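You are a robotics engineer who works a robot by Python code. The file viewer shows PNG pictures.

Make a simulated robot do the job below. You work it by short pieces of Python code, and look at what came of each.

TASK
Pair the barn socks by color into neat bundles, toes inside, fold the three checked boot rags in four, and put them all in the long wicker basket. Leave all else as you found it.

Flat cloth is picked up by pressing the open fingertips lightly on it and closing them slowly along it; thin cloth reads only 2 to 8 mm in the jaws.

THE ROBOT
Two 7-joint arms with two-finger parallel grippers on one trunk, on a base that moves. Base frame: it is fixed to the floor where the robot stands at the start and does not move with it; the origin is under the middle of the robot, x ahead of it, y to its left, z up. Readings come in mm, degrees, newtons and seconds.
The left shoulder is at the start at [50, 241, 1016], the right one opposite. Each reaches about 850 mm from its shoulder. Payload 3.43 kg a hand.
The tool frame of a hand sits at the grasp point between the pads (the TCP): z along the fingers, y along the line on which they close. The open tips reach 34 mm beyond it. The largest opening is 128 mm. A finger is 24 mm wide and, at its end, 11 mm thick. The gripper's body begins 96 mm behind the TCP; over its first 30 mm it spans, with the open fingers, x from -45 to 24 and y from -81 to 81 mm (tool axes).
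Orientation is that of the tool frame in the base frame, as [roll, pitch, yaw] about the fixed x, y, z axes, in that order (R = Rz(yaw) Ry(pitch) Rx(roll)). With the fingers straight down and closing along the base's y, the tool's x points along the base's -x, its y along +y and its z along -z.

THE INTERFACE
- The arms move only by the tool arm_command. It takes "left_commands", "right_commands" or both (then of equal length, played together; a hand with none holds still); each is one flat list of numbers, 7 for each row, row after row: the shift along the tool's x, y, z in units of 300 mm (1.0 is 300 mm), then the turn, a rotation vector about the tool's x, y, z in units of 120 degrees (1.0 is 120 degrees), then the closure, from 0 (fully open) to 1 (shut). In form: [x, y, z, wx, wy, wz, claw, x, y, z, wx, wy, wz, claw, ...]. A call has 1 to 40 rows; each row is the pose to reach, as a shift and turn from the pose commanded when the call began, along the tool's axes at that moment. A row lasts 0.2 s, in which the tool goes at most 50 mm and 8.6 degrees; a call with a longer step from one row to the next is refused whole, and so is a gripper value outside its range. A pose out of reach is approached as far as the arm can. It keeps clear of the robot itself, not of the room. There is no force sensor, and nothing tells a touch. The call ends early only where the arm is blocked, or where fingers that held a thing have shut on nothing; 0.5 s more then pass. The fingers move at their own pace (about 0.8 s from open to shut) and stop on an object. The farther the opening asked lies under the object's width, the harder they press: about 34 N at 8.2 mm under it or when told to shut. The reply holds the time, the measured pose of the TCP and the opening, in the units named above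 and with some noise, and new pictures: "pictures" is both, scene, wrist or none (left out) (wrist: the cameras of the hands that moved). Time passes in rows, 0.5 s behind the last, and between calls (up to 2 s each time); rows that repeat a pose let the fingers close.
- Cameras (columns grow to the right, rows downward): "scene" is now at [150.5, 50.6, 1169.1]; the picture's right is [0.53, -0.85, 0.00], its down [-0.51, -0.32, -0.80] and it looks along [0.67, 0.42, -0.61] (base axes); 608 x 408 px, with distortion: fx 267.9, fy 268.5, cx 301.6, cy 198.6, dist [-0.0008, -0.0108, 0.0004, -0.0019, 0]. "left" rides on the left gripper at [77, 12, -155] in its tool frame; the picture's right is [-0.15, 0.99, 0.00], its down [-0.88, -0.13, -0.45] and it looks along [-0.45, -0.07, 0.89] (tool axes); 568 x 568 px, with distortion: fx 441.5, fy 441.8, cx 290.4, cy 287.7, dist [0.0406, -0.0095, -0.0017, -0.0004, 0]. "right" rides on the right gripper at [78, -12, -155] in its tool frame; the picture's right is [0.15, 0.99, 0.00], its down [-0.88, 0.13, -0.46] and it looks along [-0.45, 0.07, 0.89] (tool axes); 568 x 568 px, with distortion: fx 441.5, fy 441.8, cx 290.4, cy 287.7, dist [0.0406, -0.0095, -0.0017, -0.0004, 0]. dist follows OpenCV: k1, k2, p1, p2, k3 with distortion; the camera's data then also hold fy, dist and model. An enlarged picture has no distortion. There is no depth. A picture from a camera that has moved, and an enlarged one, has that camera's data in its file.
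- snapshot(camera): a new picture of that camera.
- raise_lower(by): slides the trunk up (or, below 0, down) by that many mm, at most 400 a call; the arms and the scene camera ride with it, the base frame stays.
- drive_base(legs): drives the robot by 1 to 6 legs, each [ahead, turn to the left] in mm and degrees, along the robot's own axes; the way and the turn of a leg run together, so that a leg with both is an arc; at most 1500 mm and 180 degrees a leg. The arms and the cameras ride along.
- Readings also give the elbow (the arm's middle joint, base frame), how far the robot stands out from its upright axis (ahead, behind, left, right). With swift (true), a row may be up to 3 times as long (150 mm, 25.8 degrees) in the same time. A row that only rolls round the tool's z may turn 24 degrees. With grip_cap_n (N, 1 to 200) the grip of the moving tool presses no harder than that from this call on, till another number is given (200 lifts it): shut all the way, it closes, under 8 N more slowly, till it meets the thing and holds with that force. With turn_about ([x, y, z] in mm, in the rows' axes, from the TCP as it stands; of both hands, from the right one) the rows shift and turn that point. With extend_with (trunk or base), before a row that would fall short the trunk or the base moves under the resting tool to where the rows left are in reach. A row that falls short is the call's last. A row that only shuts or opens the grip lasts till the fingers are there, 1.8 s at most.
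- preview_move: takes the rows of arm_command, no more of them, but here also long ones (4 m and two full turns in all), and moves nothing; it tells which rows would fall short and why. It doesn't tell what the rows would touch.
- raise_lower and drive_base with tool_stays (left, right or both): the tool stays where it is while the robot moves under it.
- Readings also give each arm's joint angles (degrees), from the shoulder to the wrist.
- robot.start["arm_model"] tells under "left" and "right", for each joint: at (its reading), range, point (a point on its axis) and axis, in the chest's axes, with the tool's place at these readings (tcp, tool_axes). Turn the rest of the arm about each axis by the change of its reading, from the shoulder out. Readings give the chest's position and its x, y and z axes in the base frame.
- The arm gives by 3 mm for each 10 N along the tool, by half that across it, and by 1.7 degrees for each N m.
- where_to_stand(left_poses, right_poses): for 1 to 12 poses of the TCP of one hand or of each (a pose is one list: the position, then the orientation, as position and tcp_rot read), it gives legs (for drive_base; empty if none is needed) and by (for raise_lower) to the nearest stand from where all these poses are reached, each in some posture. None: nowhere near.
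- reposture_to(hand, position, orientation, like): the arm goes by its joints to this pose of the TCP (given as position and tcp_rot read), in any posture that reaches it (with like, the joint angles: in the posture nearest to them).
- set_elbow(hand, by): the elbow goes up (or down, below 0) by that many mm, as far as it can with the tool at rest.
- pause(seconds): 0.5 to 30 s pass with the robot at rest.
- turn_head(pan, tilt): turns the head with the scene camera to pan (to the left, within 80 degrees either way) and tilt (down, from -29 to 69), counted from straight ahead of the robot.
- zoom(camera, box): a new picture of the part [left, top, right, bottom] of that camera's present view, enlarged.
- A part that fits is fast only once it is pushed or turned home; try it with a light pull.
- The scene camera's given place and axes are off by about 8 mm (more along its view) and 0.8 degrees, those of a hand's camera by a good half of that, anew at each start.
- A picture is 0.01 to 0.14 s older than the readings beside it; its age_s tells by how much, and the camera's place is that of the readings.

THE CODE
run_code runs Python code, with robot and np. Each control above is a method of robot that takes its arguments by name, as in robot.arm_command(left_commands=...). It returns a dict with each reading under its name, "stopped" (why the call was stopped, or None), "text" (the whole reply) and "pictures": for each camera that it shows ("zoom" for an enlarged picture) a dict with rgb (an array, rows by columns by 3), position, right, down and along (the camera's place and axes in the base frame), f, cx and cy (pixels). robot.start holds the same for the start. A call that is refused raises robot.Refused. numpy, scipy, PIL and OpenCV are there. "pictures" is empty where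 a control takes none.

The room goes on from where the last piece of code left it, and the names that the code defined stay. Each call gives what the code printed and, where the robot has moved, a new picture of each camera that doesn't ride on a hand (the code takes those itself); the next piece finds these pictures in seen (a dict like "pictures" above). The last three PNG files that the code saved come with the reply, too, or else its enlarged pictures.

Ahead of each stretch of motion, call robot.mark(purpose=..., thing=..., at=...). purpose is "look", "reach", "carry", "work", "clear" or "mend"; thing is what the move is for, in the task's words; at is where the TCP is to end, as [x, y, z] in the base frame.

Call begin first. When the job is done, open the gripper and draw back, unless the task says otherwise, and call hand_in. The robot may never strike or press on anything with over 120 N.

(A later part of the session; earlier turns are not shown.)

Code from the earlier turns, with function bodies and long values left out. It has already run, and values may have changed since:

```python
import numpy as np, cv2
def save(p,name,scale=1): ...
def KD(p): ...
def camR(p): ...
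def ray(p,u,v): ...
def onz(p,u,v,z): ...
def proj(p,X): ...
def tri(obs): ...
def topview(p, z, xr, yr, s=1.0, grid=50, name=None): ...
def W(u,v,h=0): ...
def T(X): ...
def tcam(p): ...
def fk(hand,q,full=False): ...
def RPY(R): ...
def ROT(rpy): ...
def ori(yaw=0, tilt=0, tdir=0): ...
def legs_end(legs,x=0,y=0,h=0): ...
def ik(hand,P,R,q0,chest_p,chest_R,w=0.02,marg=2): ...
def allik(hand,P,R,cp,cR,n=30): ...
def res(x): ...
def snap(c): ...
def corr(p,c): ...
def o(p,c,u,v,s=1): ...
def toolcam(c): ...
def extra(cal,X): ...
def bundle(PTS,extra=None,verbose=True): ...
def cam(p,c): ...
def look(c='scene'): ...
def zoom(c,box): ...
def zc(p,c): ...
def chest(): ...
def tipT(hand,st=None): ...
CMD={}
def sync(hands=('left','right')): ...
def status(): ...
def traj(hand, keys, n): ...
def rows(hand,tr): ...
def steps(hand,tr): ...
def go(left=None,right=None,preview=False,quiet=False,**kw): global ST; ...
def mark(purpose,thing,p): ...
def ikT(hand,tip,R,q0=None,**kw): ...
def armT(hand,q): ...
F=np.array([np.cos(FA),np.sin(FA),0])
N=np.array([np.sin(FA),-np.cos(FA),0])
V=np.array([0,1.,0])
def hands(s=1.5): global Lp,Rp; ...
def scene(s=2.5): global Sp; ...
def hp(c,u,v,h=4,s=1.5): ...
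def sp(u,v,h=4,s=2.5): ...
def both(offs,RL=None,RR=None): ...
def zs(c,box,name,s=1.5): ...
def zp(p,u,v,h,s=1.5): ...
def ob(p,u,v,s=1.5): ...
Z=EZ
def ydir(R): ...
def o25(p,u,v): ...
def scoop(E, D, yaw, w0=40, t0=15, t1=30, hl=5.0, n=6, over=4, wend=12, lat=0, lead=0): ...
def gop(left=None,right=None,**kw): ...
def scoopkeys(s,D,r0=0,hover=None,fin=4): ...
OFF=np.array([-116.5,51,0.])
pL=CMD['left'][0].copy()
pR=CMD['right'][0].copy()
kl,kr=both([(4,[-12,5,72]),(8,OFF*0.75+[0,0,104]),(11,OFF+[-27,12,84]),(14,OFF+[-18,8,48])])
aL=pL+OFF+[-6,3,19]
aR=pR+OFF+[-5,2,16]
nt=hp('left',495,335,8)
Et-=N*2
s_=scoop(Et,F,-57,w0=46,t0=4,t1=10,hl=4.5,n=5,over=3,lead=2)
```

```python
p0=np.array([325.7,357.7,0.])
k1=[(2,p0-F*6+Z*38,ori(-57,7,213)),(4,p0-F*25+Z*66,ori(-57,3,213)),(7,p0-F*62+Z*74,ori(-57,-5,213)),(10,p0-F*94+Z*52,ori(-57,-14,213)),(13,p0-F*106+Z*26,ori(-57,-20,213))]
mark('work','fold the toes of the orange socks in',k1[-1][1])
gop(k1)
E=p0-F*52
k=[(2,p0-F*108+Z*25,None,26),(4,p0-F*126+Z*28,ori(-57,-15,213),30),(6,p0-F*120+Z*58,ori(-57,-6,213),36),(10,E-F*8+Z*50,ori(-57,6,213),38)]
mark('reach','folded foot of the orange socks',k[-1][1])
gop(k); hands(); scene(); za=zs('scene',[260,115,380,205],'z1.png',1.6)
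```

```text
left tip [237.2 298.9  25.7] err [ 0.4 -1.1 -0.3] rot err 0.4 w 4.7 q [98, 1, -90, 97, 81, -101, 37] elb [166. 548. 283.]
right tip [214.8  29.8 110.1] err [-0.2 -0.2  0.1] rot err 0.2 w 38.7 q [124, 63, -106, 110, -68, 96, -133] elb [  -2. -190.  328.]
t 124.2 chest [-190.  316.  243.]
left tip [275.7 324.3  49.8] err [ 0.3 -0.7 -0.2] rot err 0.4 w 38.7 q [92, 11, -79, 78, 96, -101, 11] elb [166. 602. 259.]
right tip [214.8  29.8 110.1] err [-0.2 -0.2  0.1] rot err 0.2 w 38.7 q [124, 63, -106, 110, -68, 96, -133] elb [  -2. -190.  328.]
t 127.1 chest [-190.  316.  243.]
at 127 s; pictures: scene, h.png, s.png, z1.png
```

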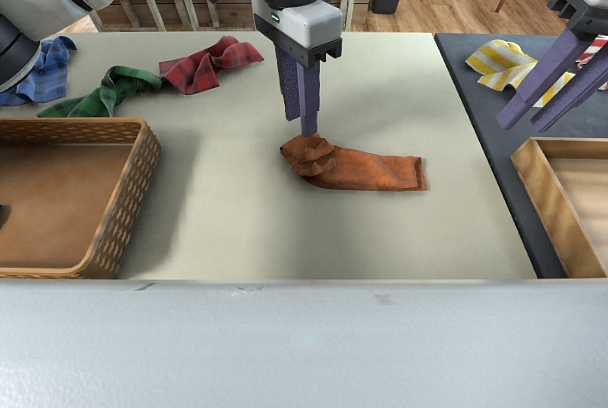

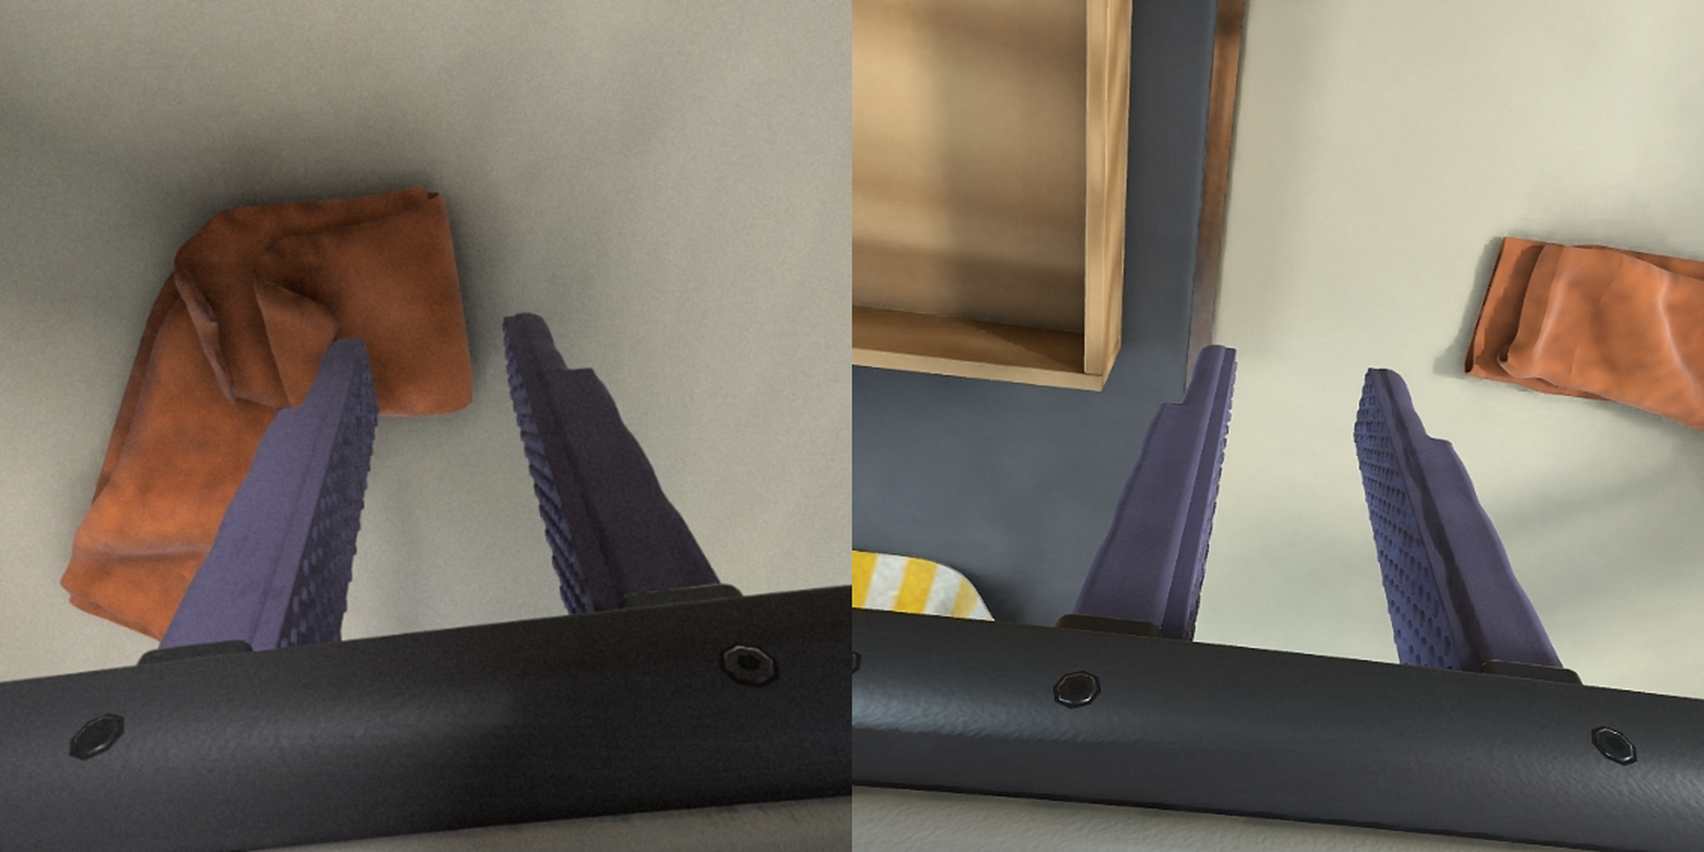

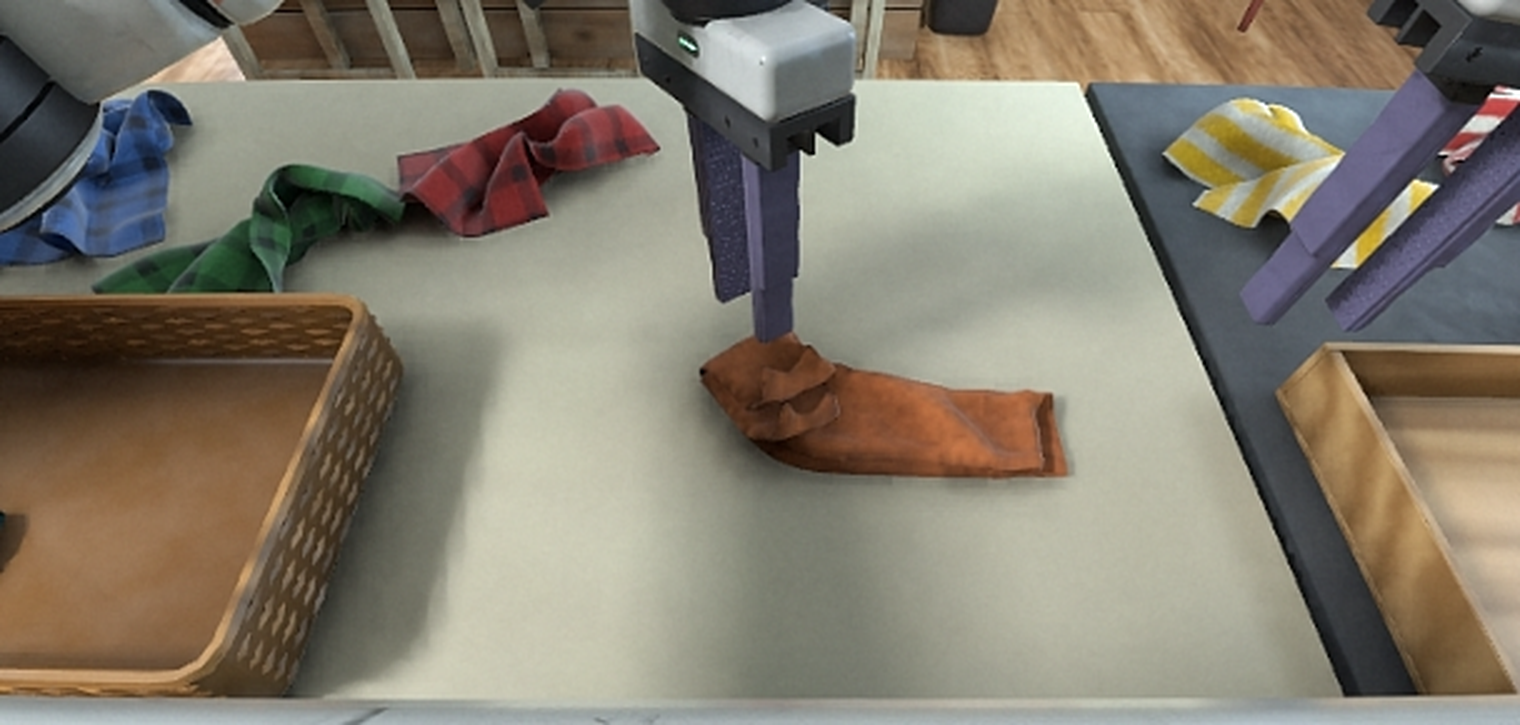

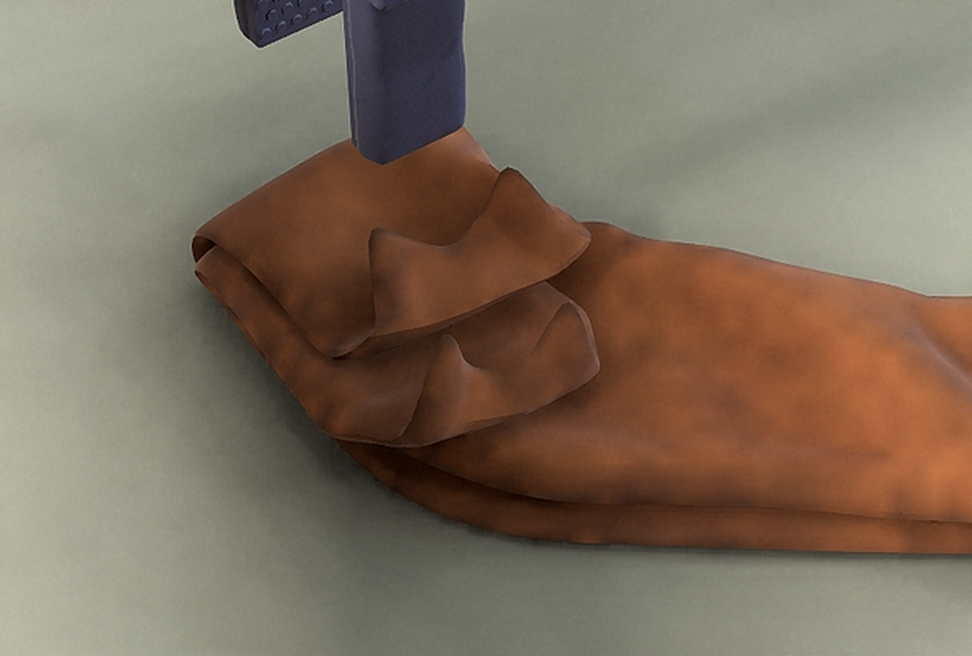

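```python
def edge(a,b):
    E=(a+b)/2; E[2]=0; e=b-a; D=np.array([-e[1],e[0],0]); D/=np.linalg.norm(D); return E,D,np.degrees(np.arctan2(D[1],D[0]))-90
E,D,yaw=edge(hp('left',443,194,17),hp('left',473,403,19)); print(E,D,yaw,tri([ob(za,195,243,1.6),ob(Lp,442,194)]),tri([ob(za,375,230,1.6),ob(Lp,337,326)]),tri([ob(za,448,335,1.6),ob(Lp,217,322)]))
s_=scoop(E,D,yaw,w0=36,t0=7,t1=16,hl=5,n=4,over=4,lead=1)
mark('reach','folded foot of the orange socks',s_[-1][0])
gop(scoopkeys(s_,D,hover=16,fin=2)); hands(); scene()
```

```text
[275.75 333.35   0.  ] [0.83 0.56 0.  ] -56.1481457089404 (array([256.4, 360.2,  11.9]), [0.8, 0.8]) (array([243. , 316.1,  32.8]), [0.9, 0.9]) (array([209.6, 301.3,  36.8]), [0.1, 0.1])
left tip [253.1 316.5  12.5] err [ 1.4 -0.7  3.6] rot err 0.3 w 6.5 q [86, 14, -79, 78, 100, -97, 10] elb [164. 614. 226.]
right tip [214.6  29.9 110.3] err [-0.4 -0.1  0.3] rot err 0.1 w 38.7 q [124, 63, -106, 110, -68, 96, -133] elb [  -2. -190.  326.]
t 129.5 chest [-190.  317.  241.]
at 130 s; pictures: scene, h.png, s.png
```

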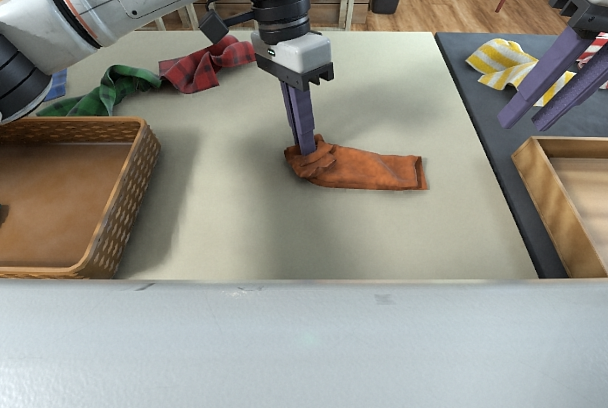

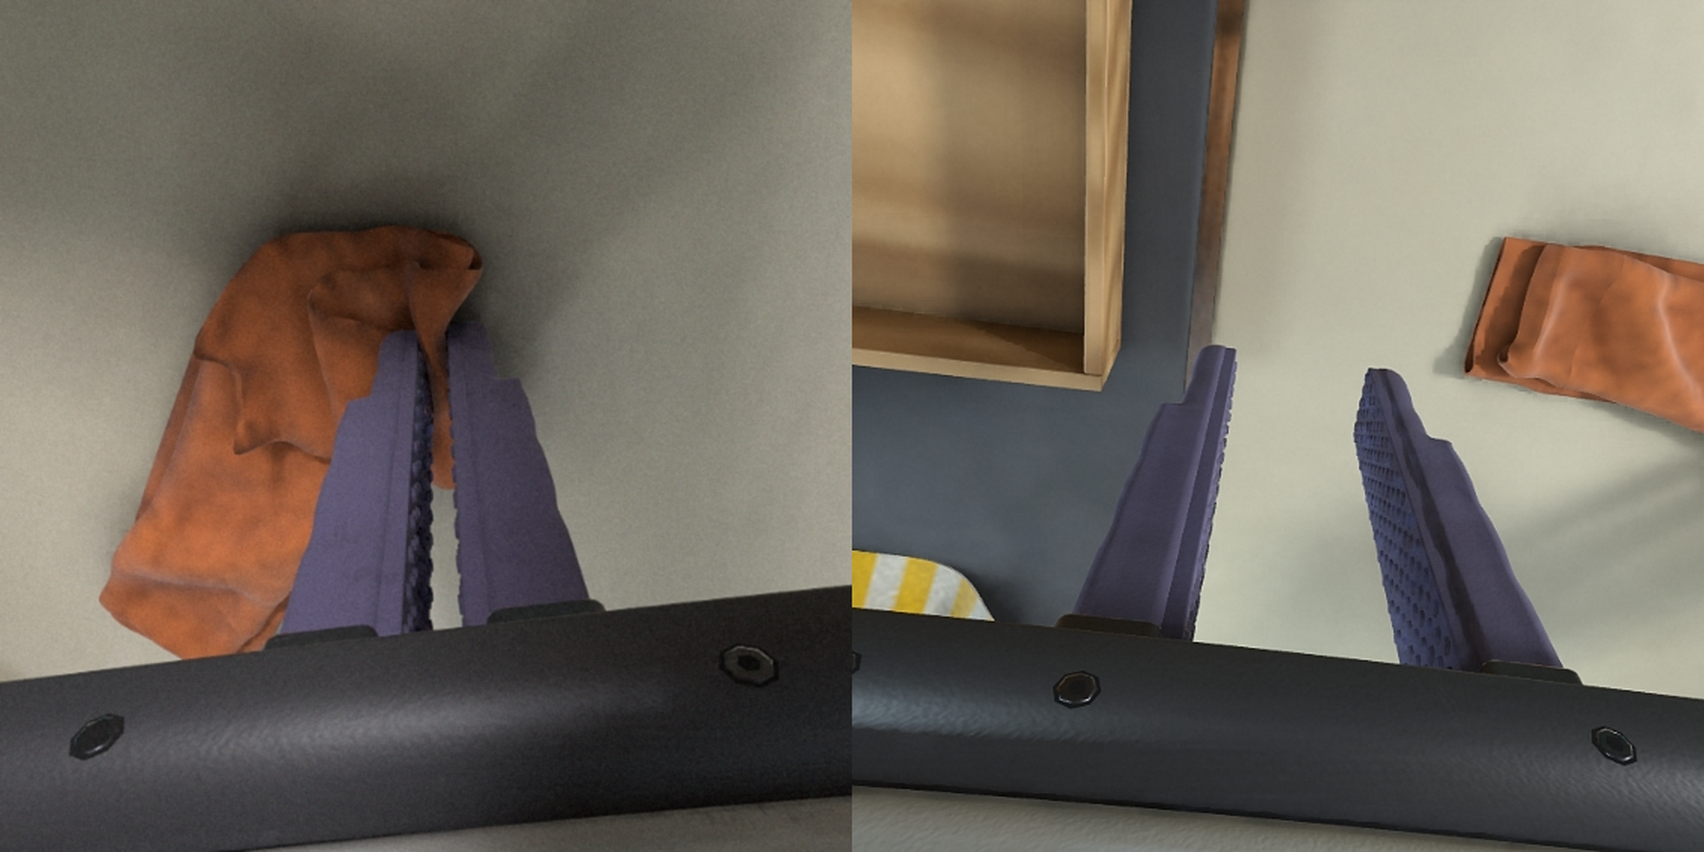

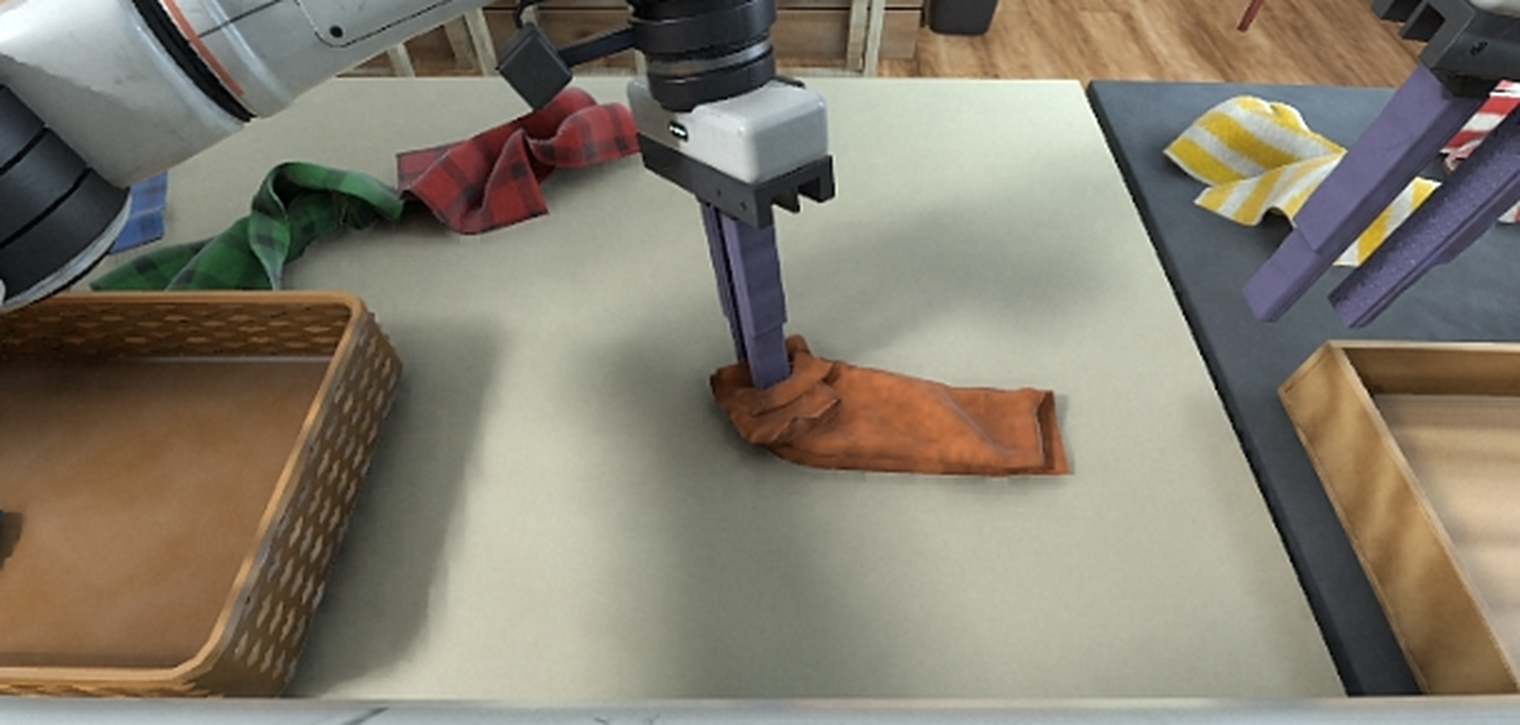

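```python
k=[(2,(248,312,34),ori(-51,12,215)),(5,(231,296,64),ori(-35,3,230)),(8,(217,268,66),ori(-15,7,75)),(11,(212,247,48),ori(-3,14,88)),(13,(211,241,29),ori(0,17,90))]
kr=[(7,(240,-35,130),ori(0,4,90),40)]
mark('work','roll the orange socks over their toes',k[-1][1])
gop(k,kr); hands(); scene()
```

```text
left tip [211.4 240.4  28.9] err [ 0.4 -0.6 -0.1] rot err 0.5 w 6.2 q [100, -16, -94, 66, 99, -105, 82] elb [147. 455. 294.]
right tip [239.4 -34.8 130.1] err [-0.6  0.2  0.1] rot err 0.1 w 38.7 q [124, 66, -105, 98, -70, 102, -146] elb [ -12. -197.  320.]
t 133.1 chest [-190.  317.  242.]
at 133 s; pictures: scene, h.png, s.png
```

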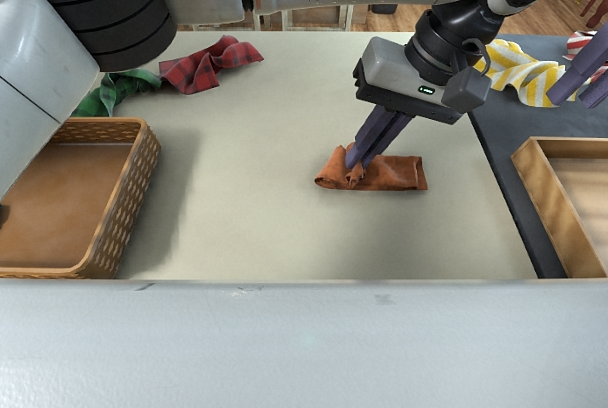

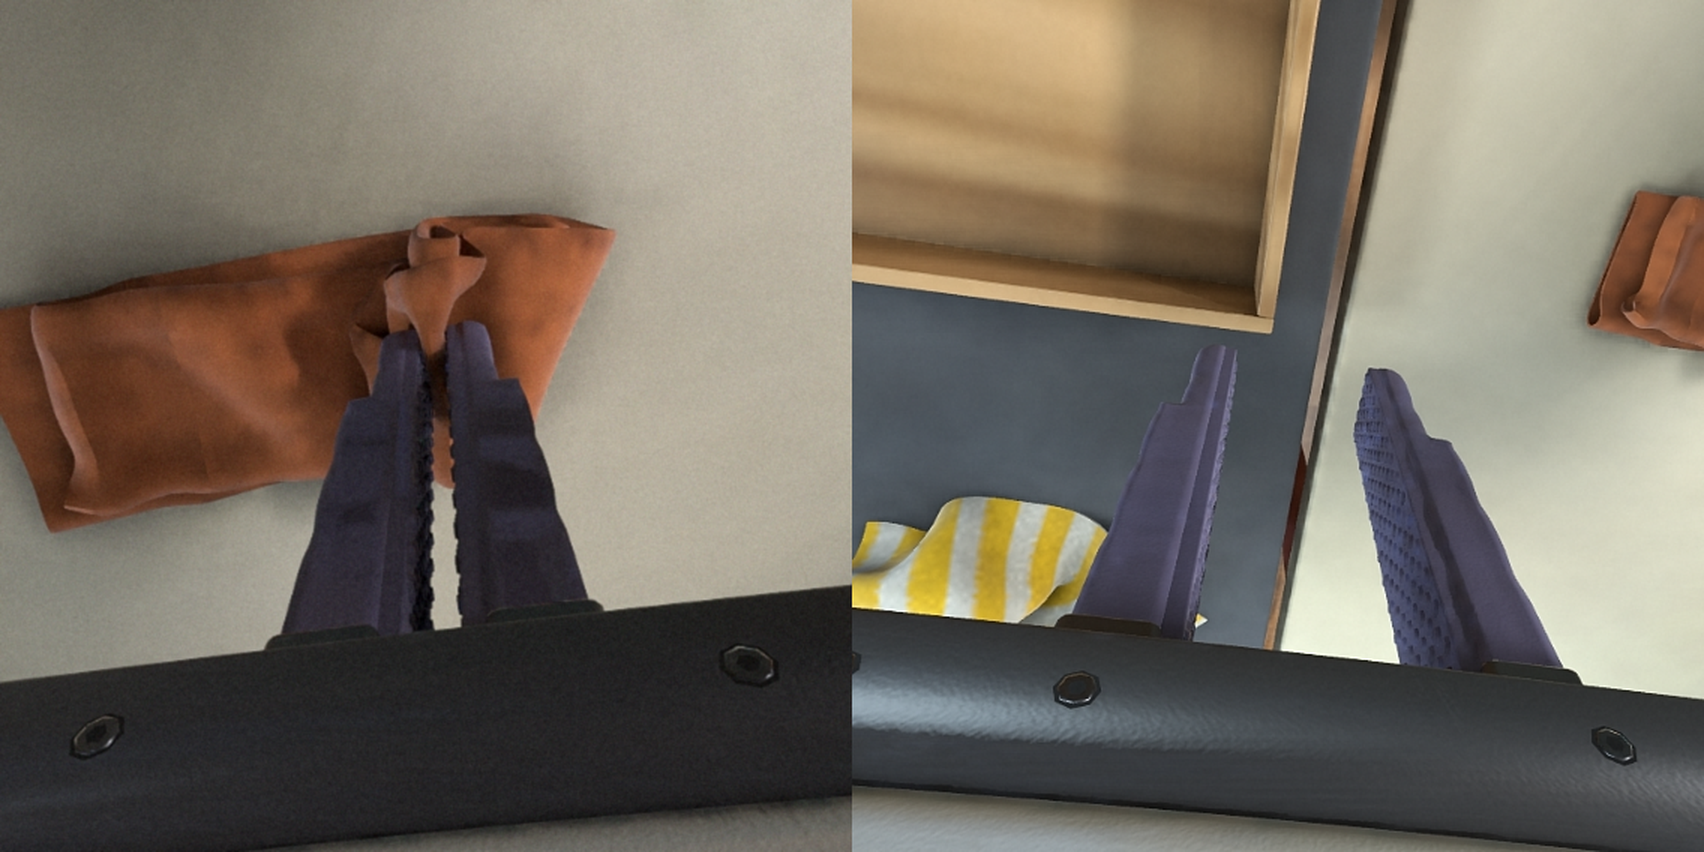

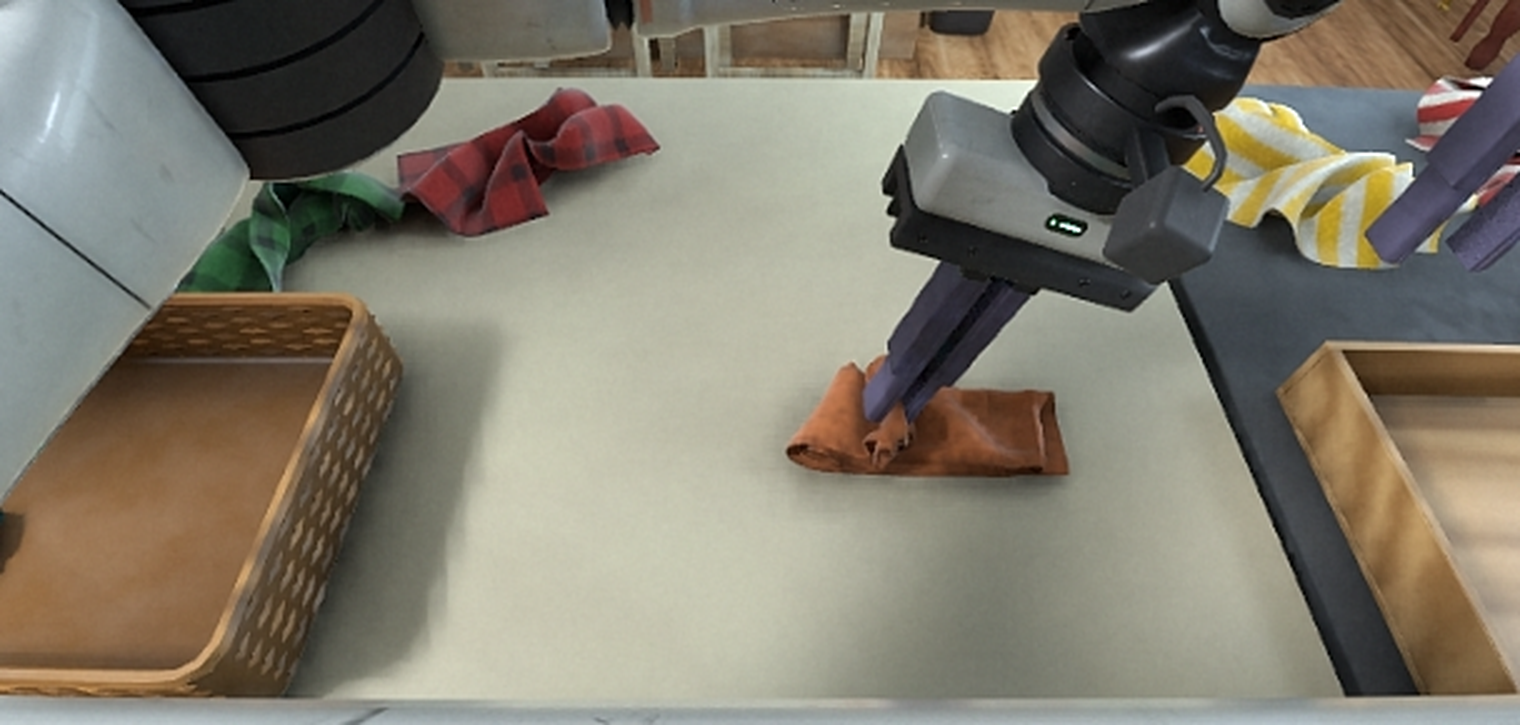

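```python
pc=CMD['left'][0].copy()
E,D,yaw=edge(hp('left',613,231,17),hp('left',535,425,20)); print(E,D,yaw)
s_=scoop(E,D,yaw,w0=34,t0=13,t1=28,hl=5.5,n=4,over=4,wend=14)
kl=[(2,pc-V*2-Z*3,None,24),(4,pc-V*27+Z*2,ori(0,12,90),30),(6,pc-V*24+Z*42,ori(-5,3,90),34),(11,s_[0][0]+Z*44+D*10,s_[0][1],34)]
mark('reach','heel end of the orange sock roll',kl[-1][1])
gop(kl); hands(); scene(); za=zs('scene',[300,120,440,215],'z1.png',1.6)
```

```text
[216.   288.55   0.  ] [0.49 0.87 0.  ] -29.338457162443767
left tip [215.3 284.8  54.6] err [ 0.5 -1.5 -0.5] rot err 0.3 w 34.2 q [93, 15, -80, 93, 102, -91, 50] elb [163. 622. 259.]
right tip [239.5 -34.9 130. ] err [-0.5  0.1 -0. ] rot err 0.2 w 38.7 q [124, 66, -105, 98, -70, 102, -146] elb [ -13. -198.  320.]
t 135.9 chest [-190.  317.  242.]
at 136 s; pictures: scene, h.png, s.png, z1.png
```

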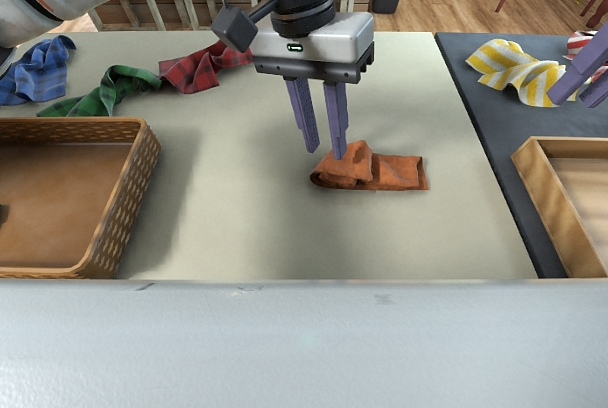

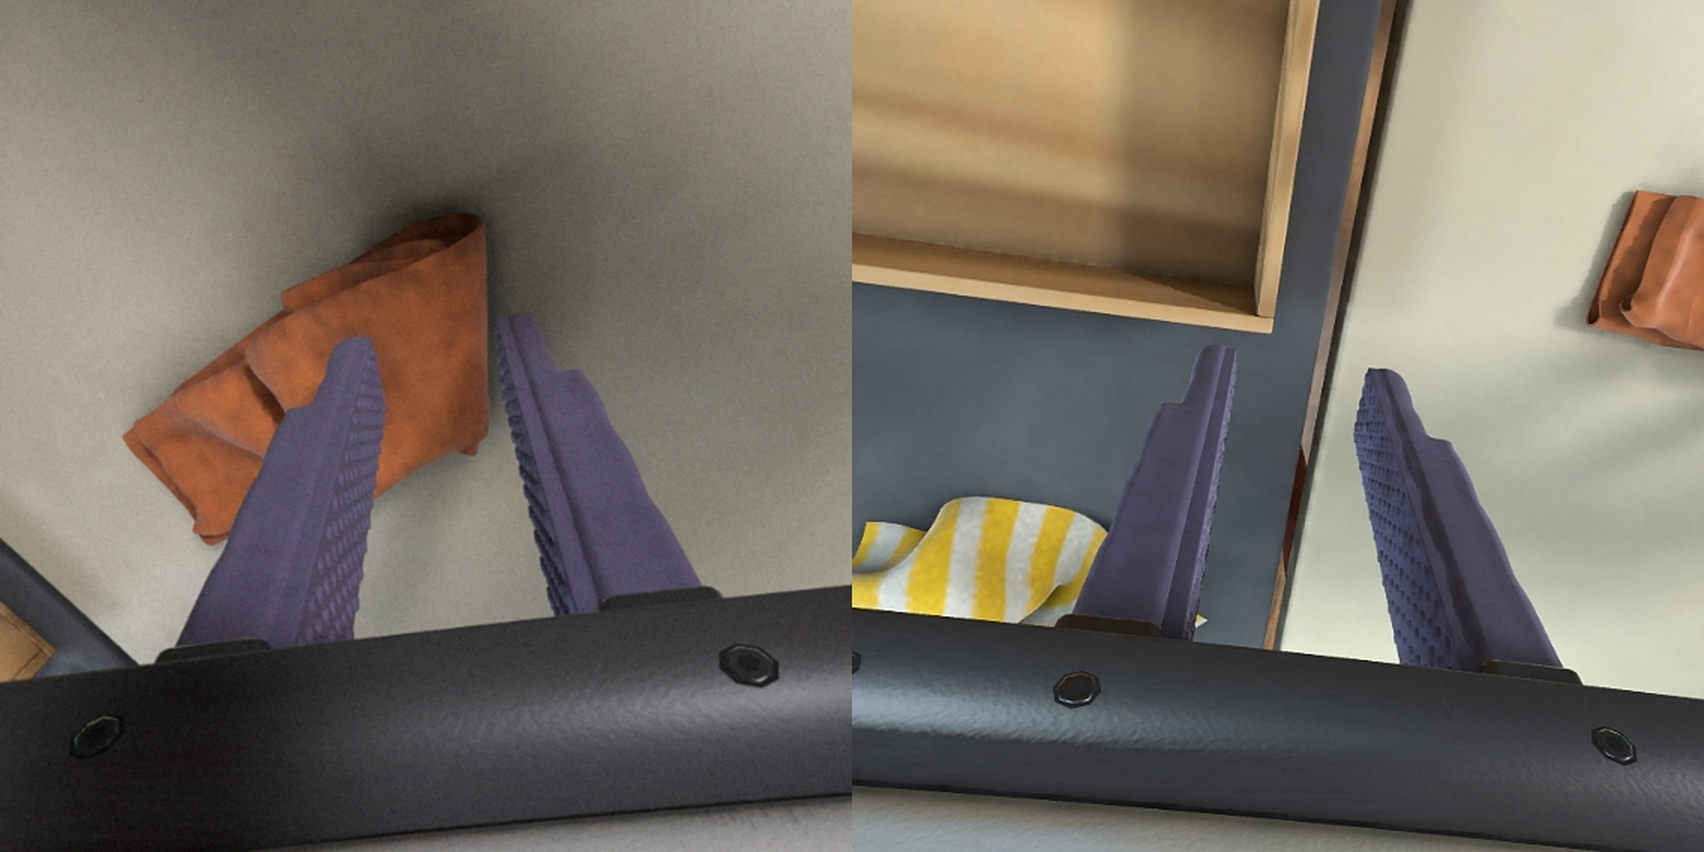

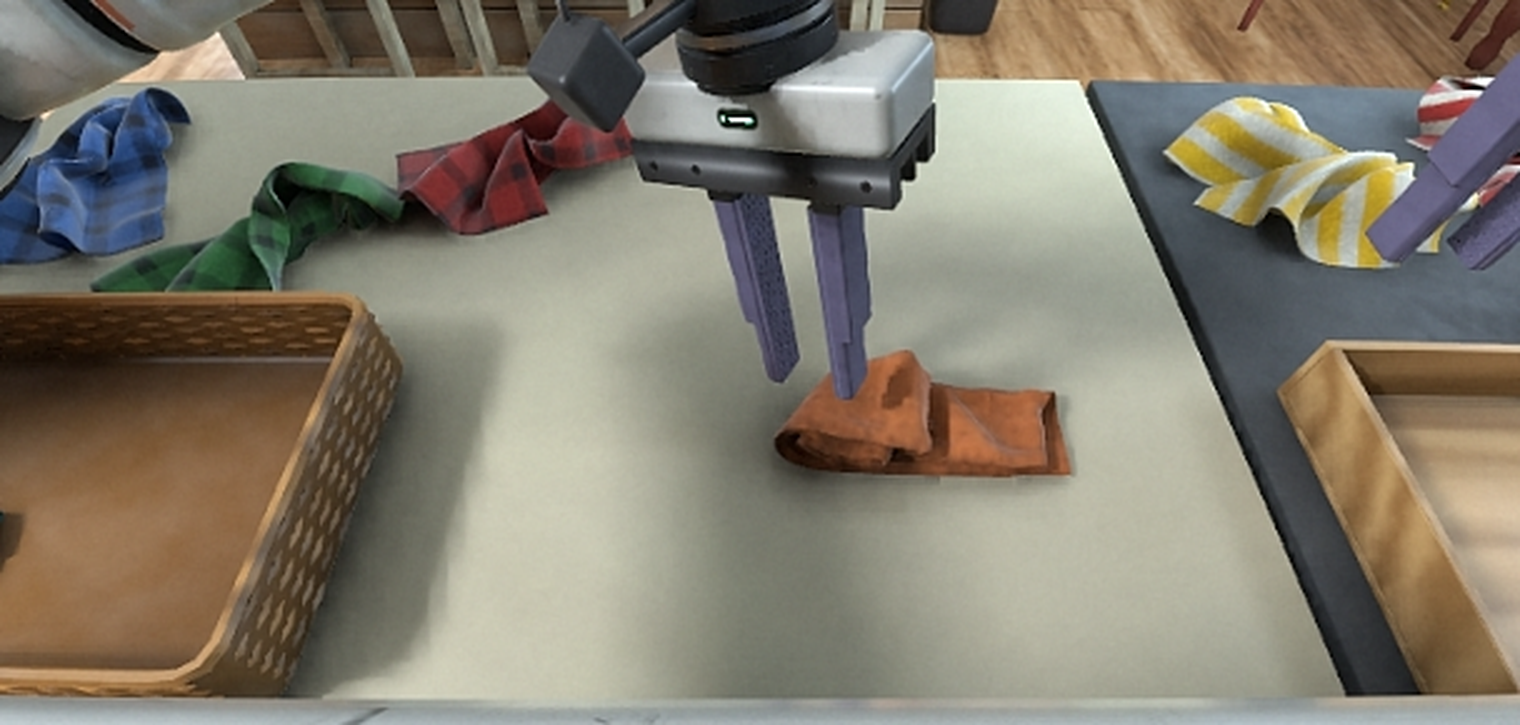

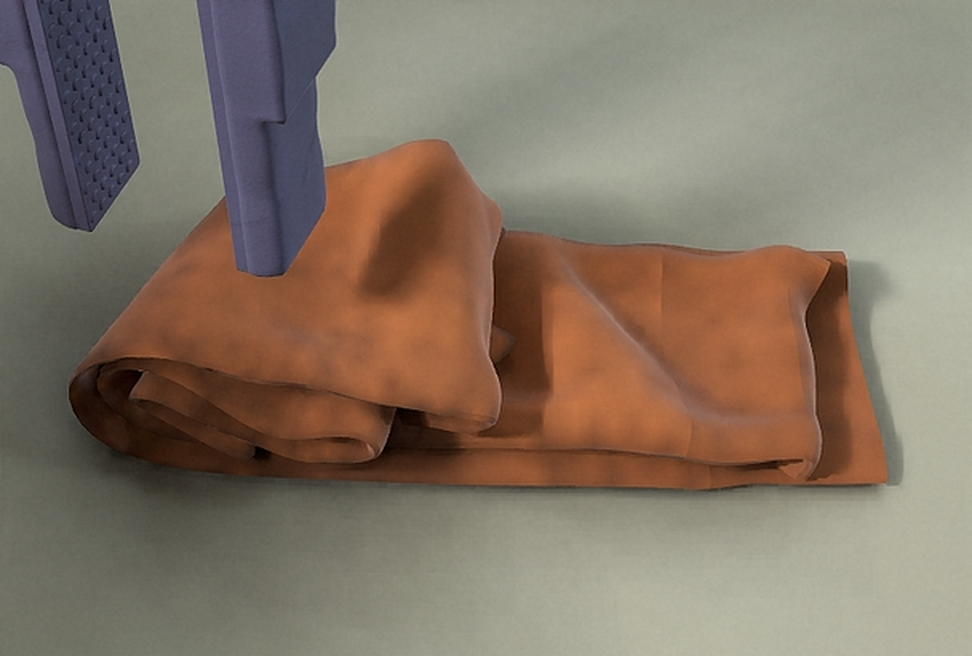

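```python
E,D,yaw=edge(hp('left',485,222,18),hp('left',488,435,20)); print(E,D,yaw,zp(za,495,330,28,1.6),zp(za,887,484,8,1.6),zp(za,845,253,12,1.6))
s_=scoop(E,D,yaw,w0=35,t0=14,t1=29,hl=5.5,n=4,over=4,wend=14)
mark('reach','heel end of the orange sock roll',s_[-1][0])
gop(scoopkeys(s_,D,hover=18,fin=2)); hands(); scene(); za=zs('scene',[300,120,440,215],'z1.png',1.6)
```

```text
[223.55 289.1    0.  ] [0.57 0.82 0.  ] -34.464578387817575 [202.4 212.7  28. ] [174.1 122.5   8. ] [238.3 119.4  12. ]
left tip [209.8 267.2  15.4] err [ 0.9 -0.6  2.6] rot err 0.4 w 8.6 q [82, 19, -77, 89, 106, -83, 34] elb [154. 643. 203.]
right tip [239.2 -35.  130.1] err [-0.8  0.   0.1] rot err 0.1 w 38.7 q [124, 66, -105, 98, -70, 102, -146] elb [ -13. -198.  320.]
t 138.2 chest [-190.  316.  242.]
at 138 s; pictures: scene, h.png, s.png, z1.png
```

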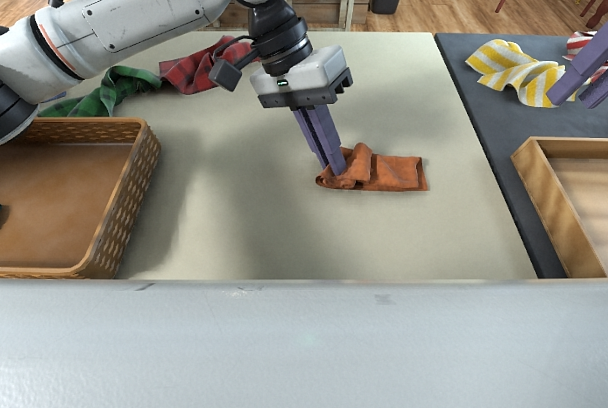

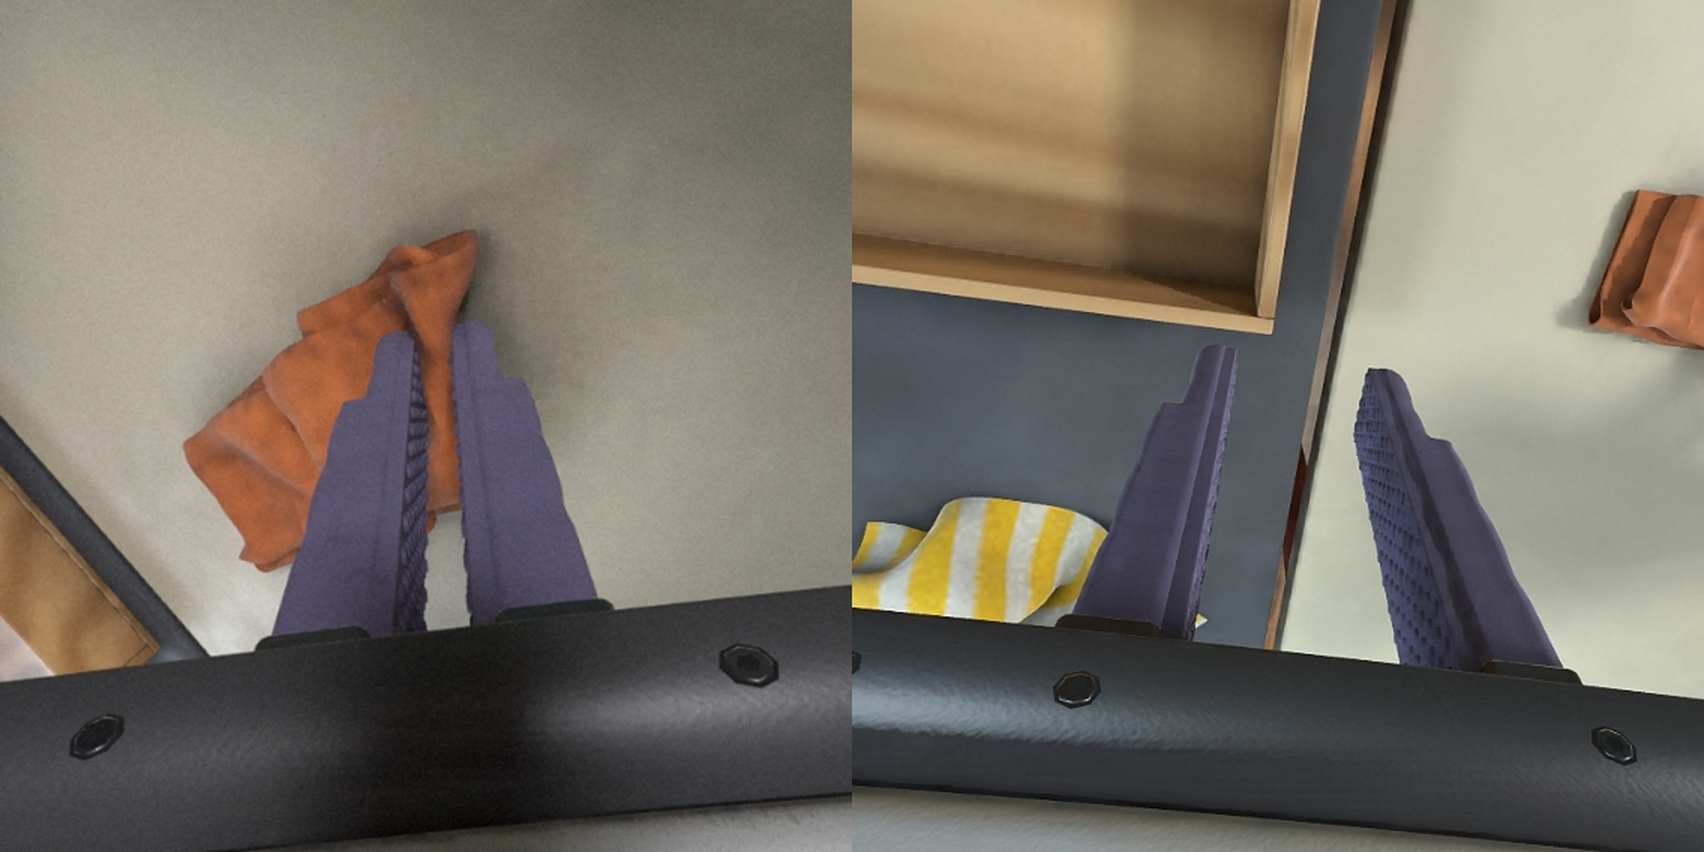

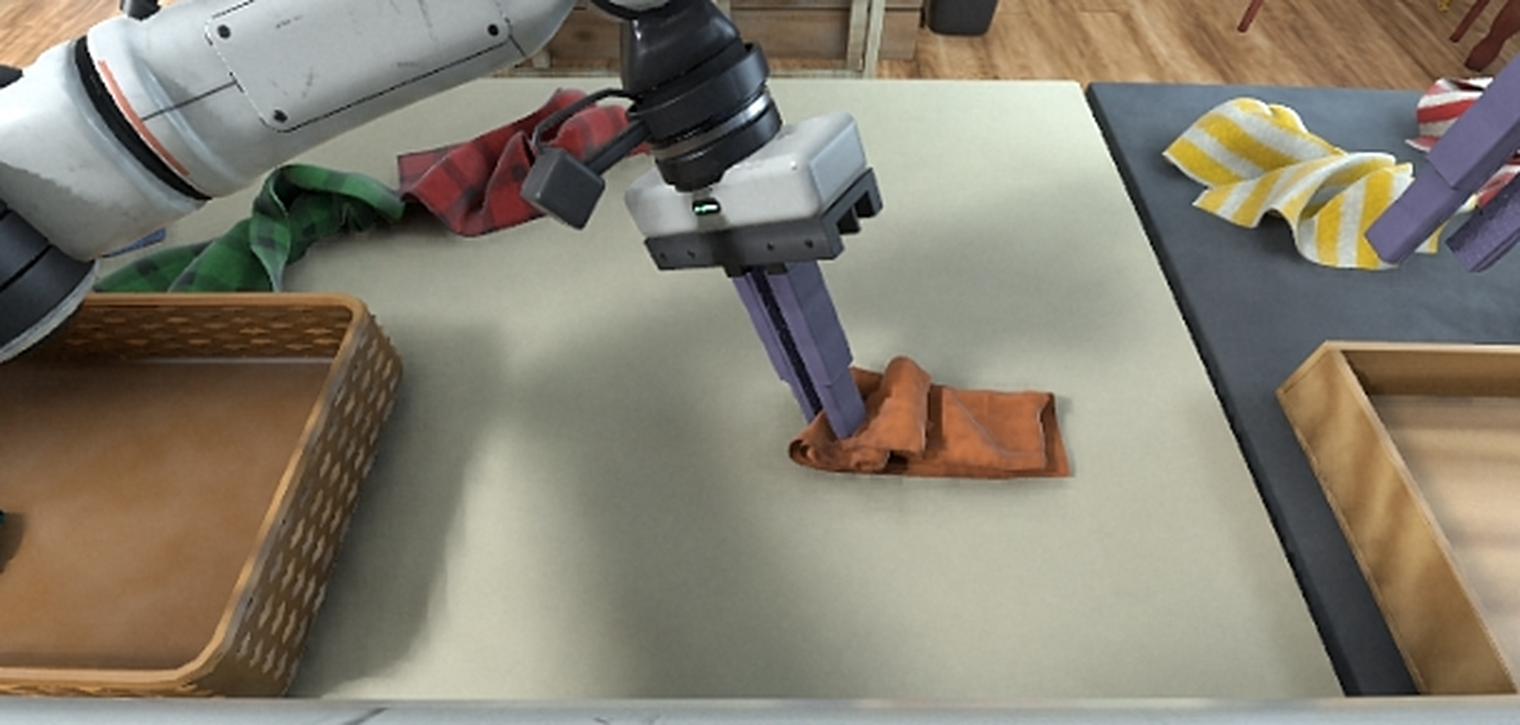

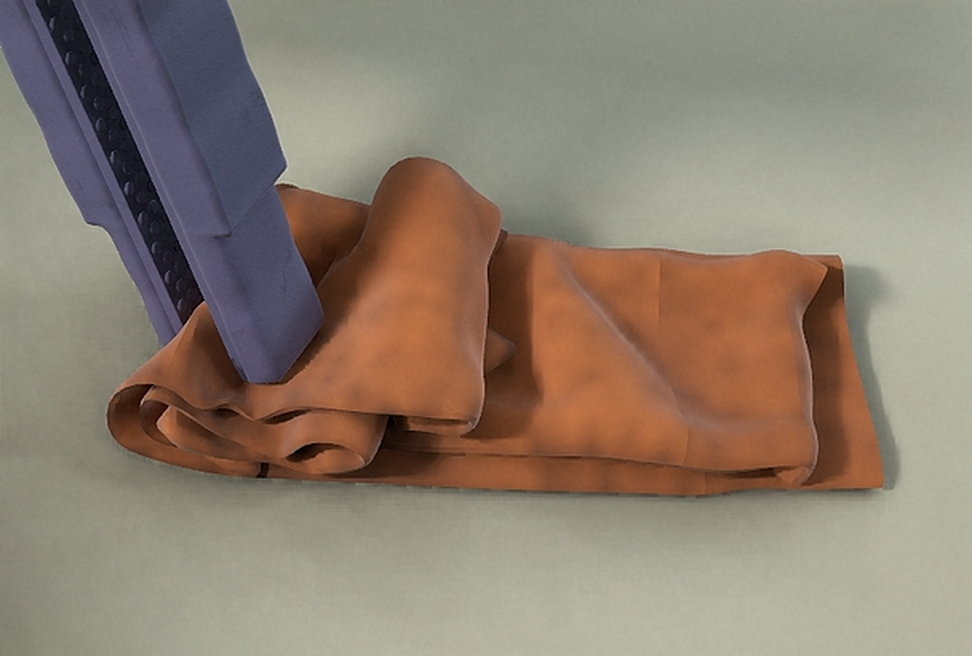

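```python
Rg=CMD['left'][1]
kl=[(2,(209,285,22),Rg),(7,(207,375,26),Rg),(9,(207,378,46),ori(-28,20,240)),(12,(207,358,68),ori(-14,7,255)),(15,(207,322,74),ori(2,6,95)),(18,(208,287,58),ori(14,16,103)),(21,(209,268,32),ori(20,22,106))]
mark('work','roll the orange socks onto their cuffs',kl[-1][1])
gop(kl); hands(); scene(); za=zs('scene',[270,120,410,215],'z1.png',1.6)
```

```text
left tip [209.6 267.3  31.6] err [ 0.6 -0.7 -0.4] rot err 0.2 w 8.1 q [104, -16, -101, 62, 110, -105, 95] elb [144. 455. 310.]
right tip [239.4 -34.9 130.1] err [-0.6  0.1  0.1] rot err 0.1 w 38.7 q [124, 66, -105, 98, -70, 102, -146] elb [ -12. -198.  320.]
t 142.8 chest [-190.  317.  243.]
at 143 s; pictures: scene, h.png, s.png, z1.png
```

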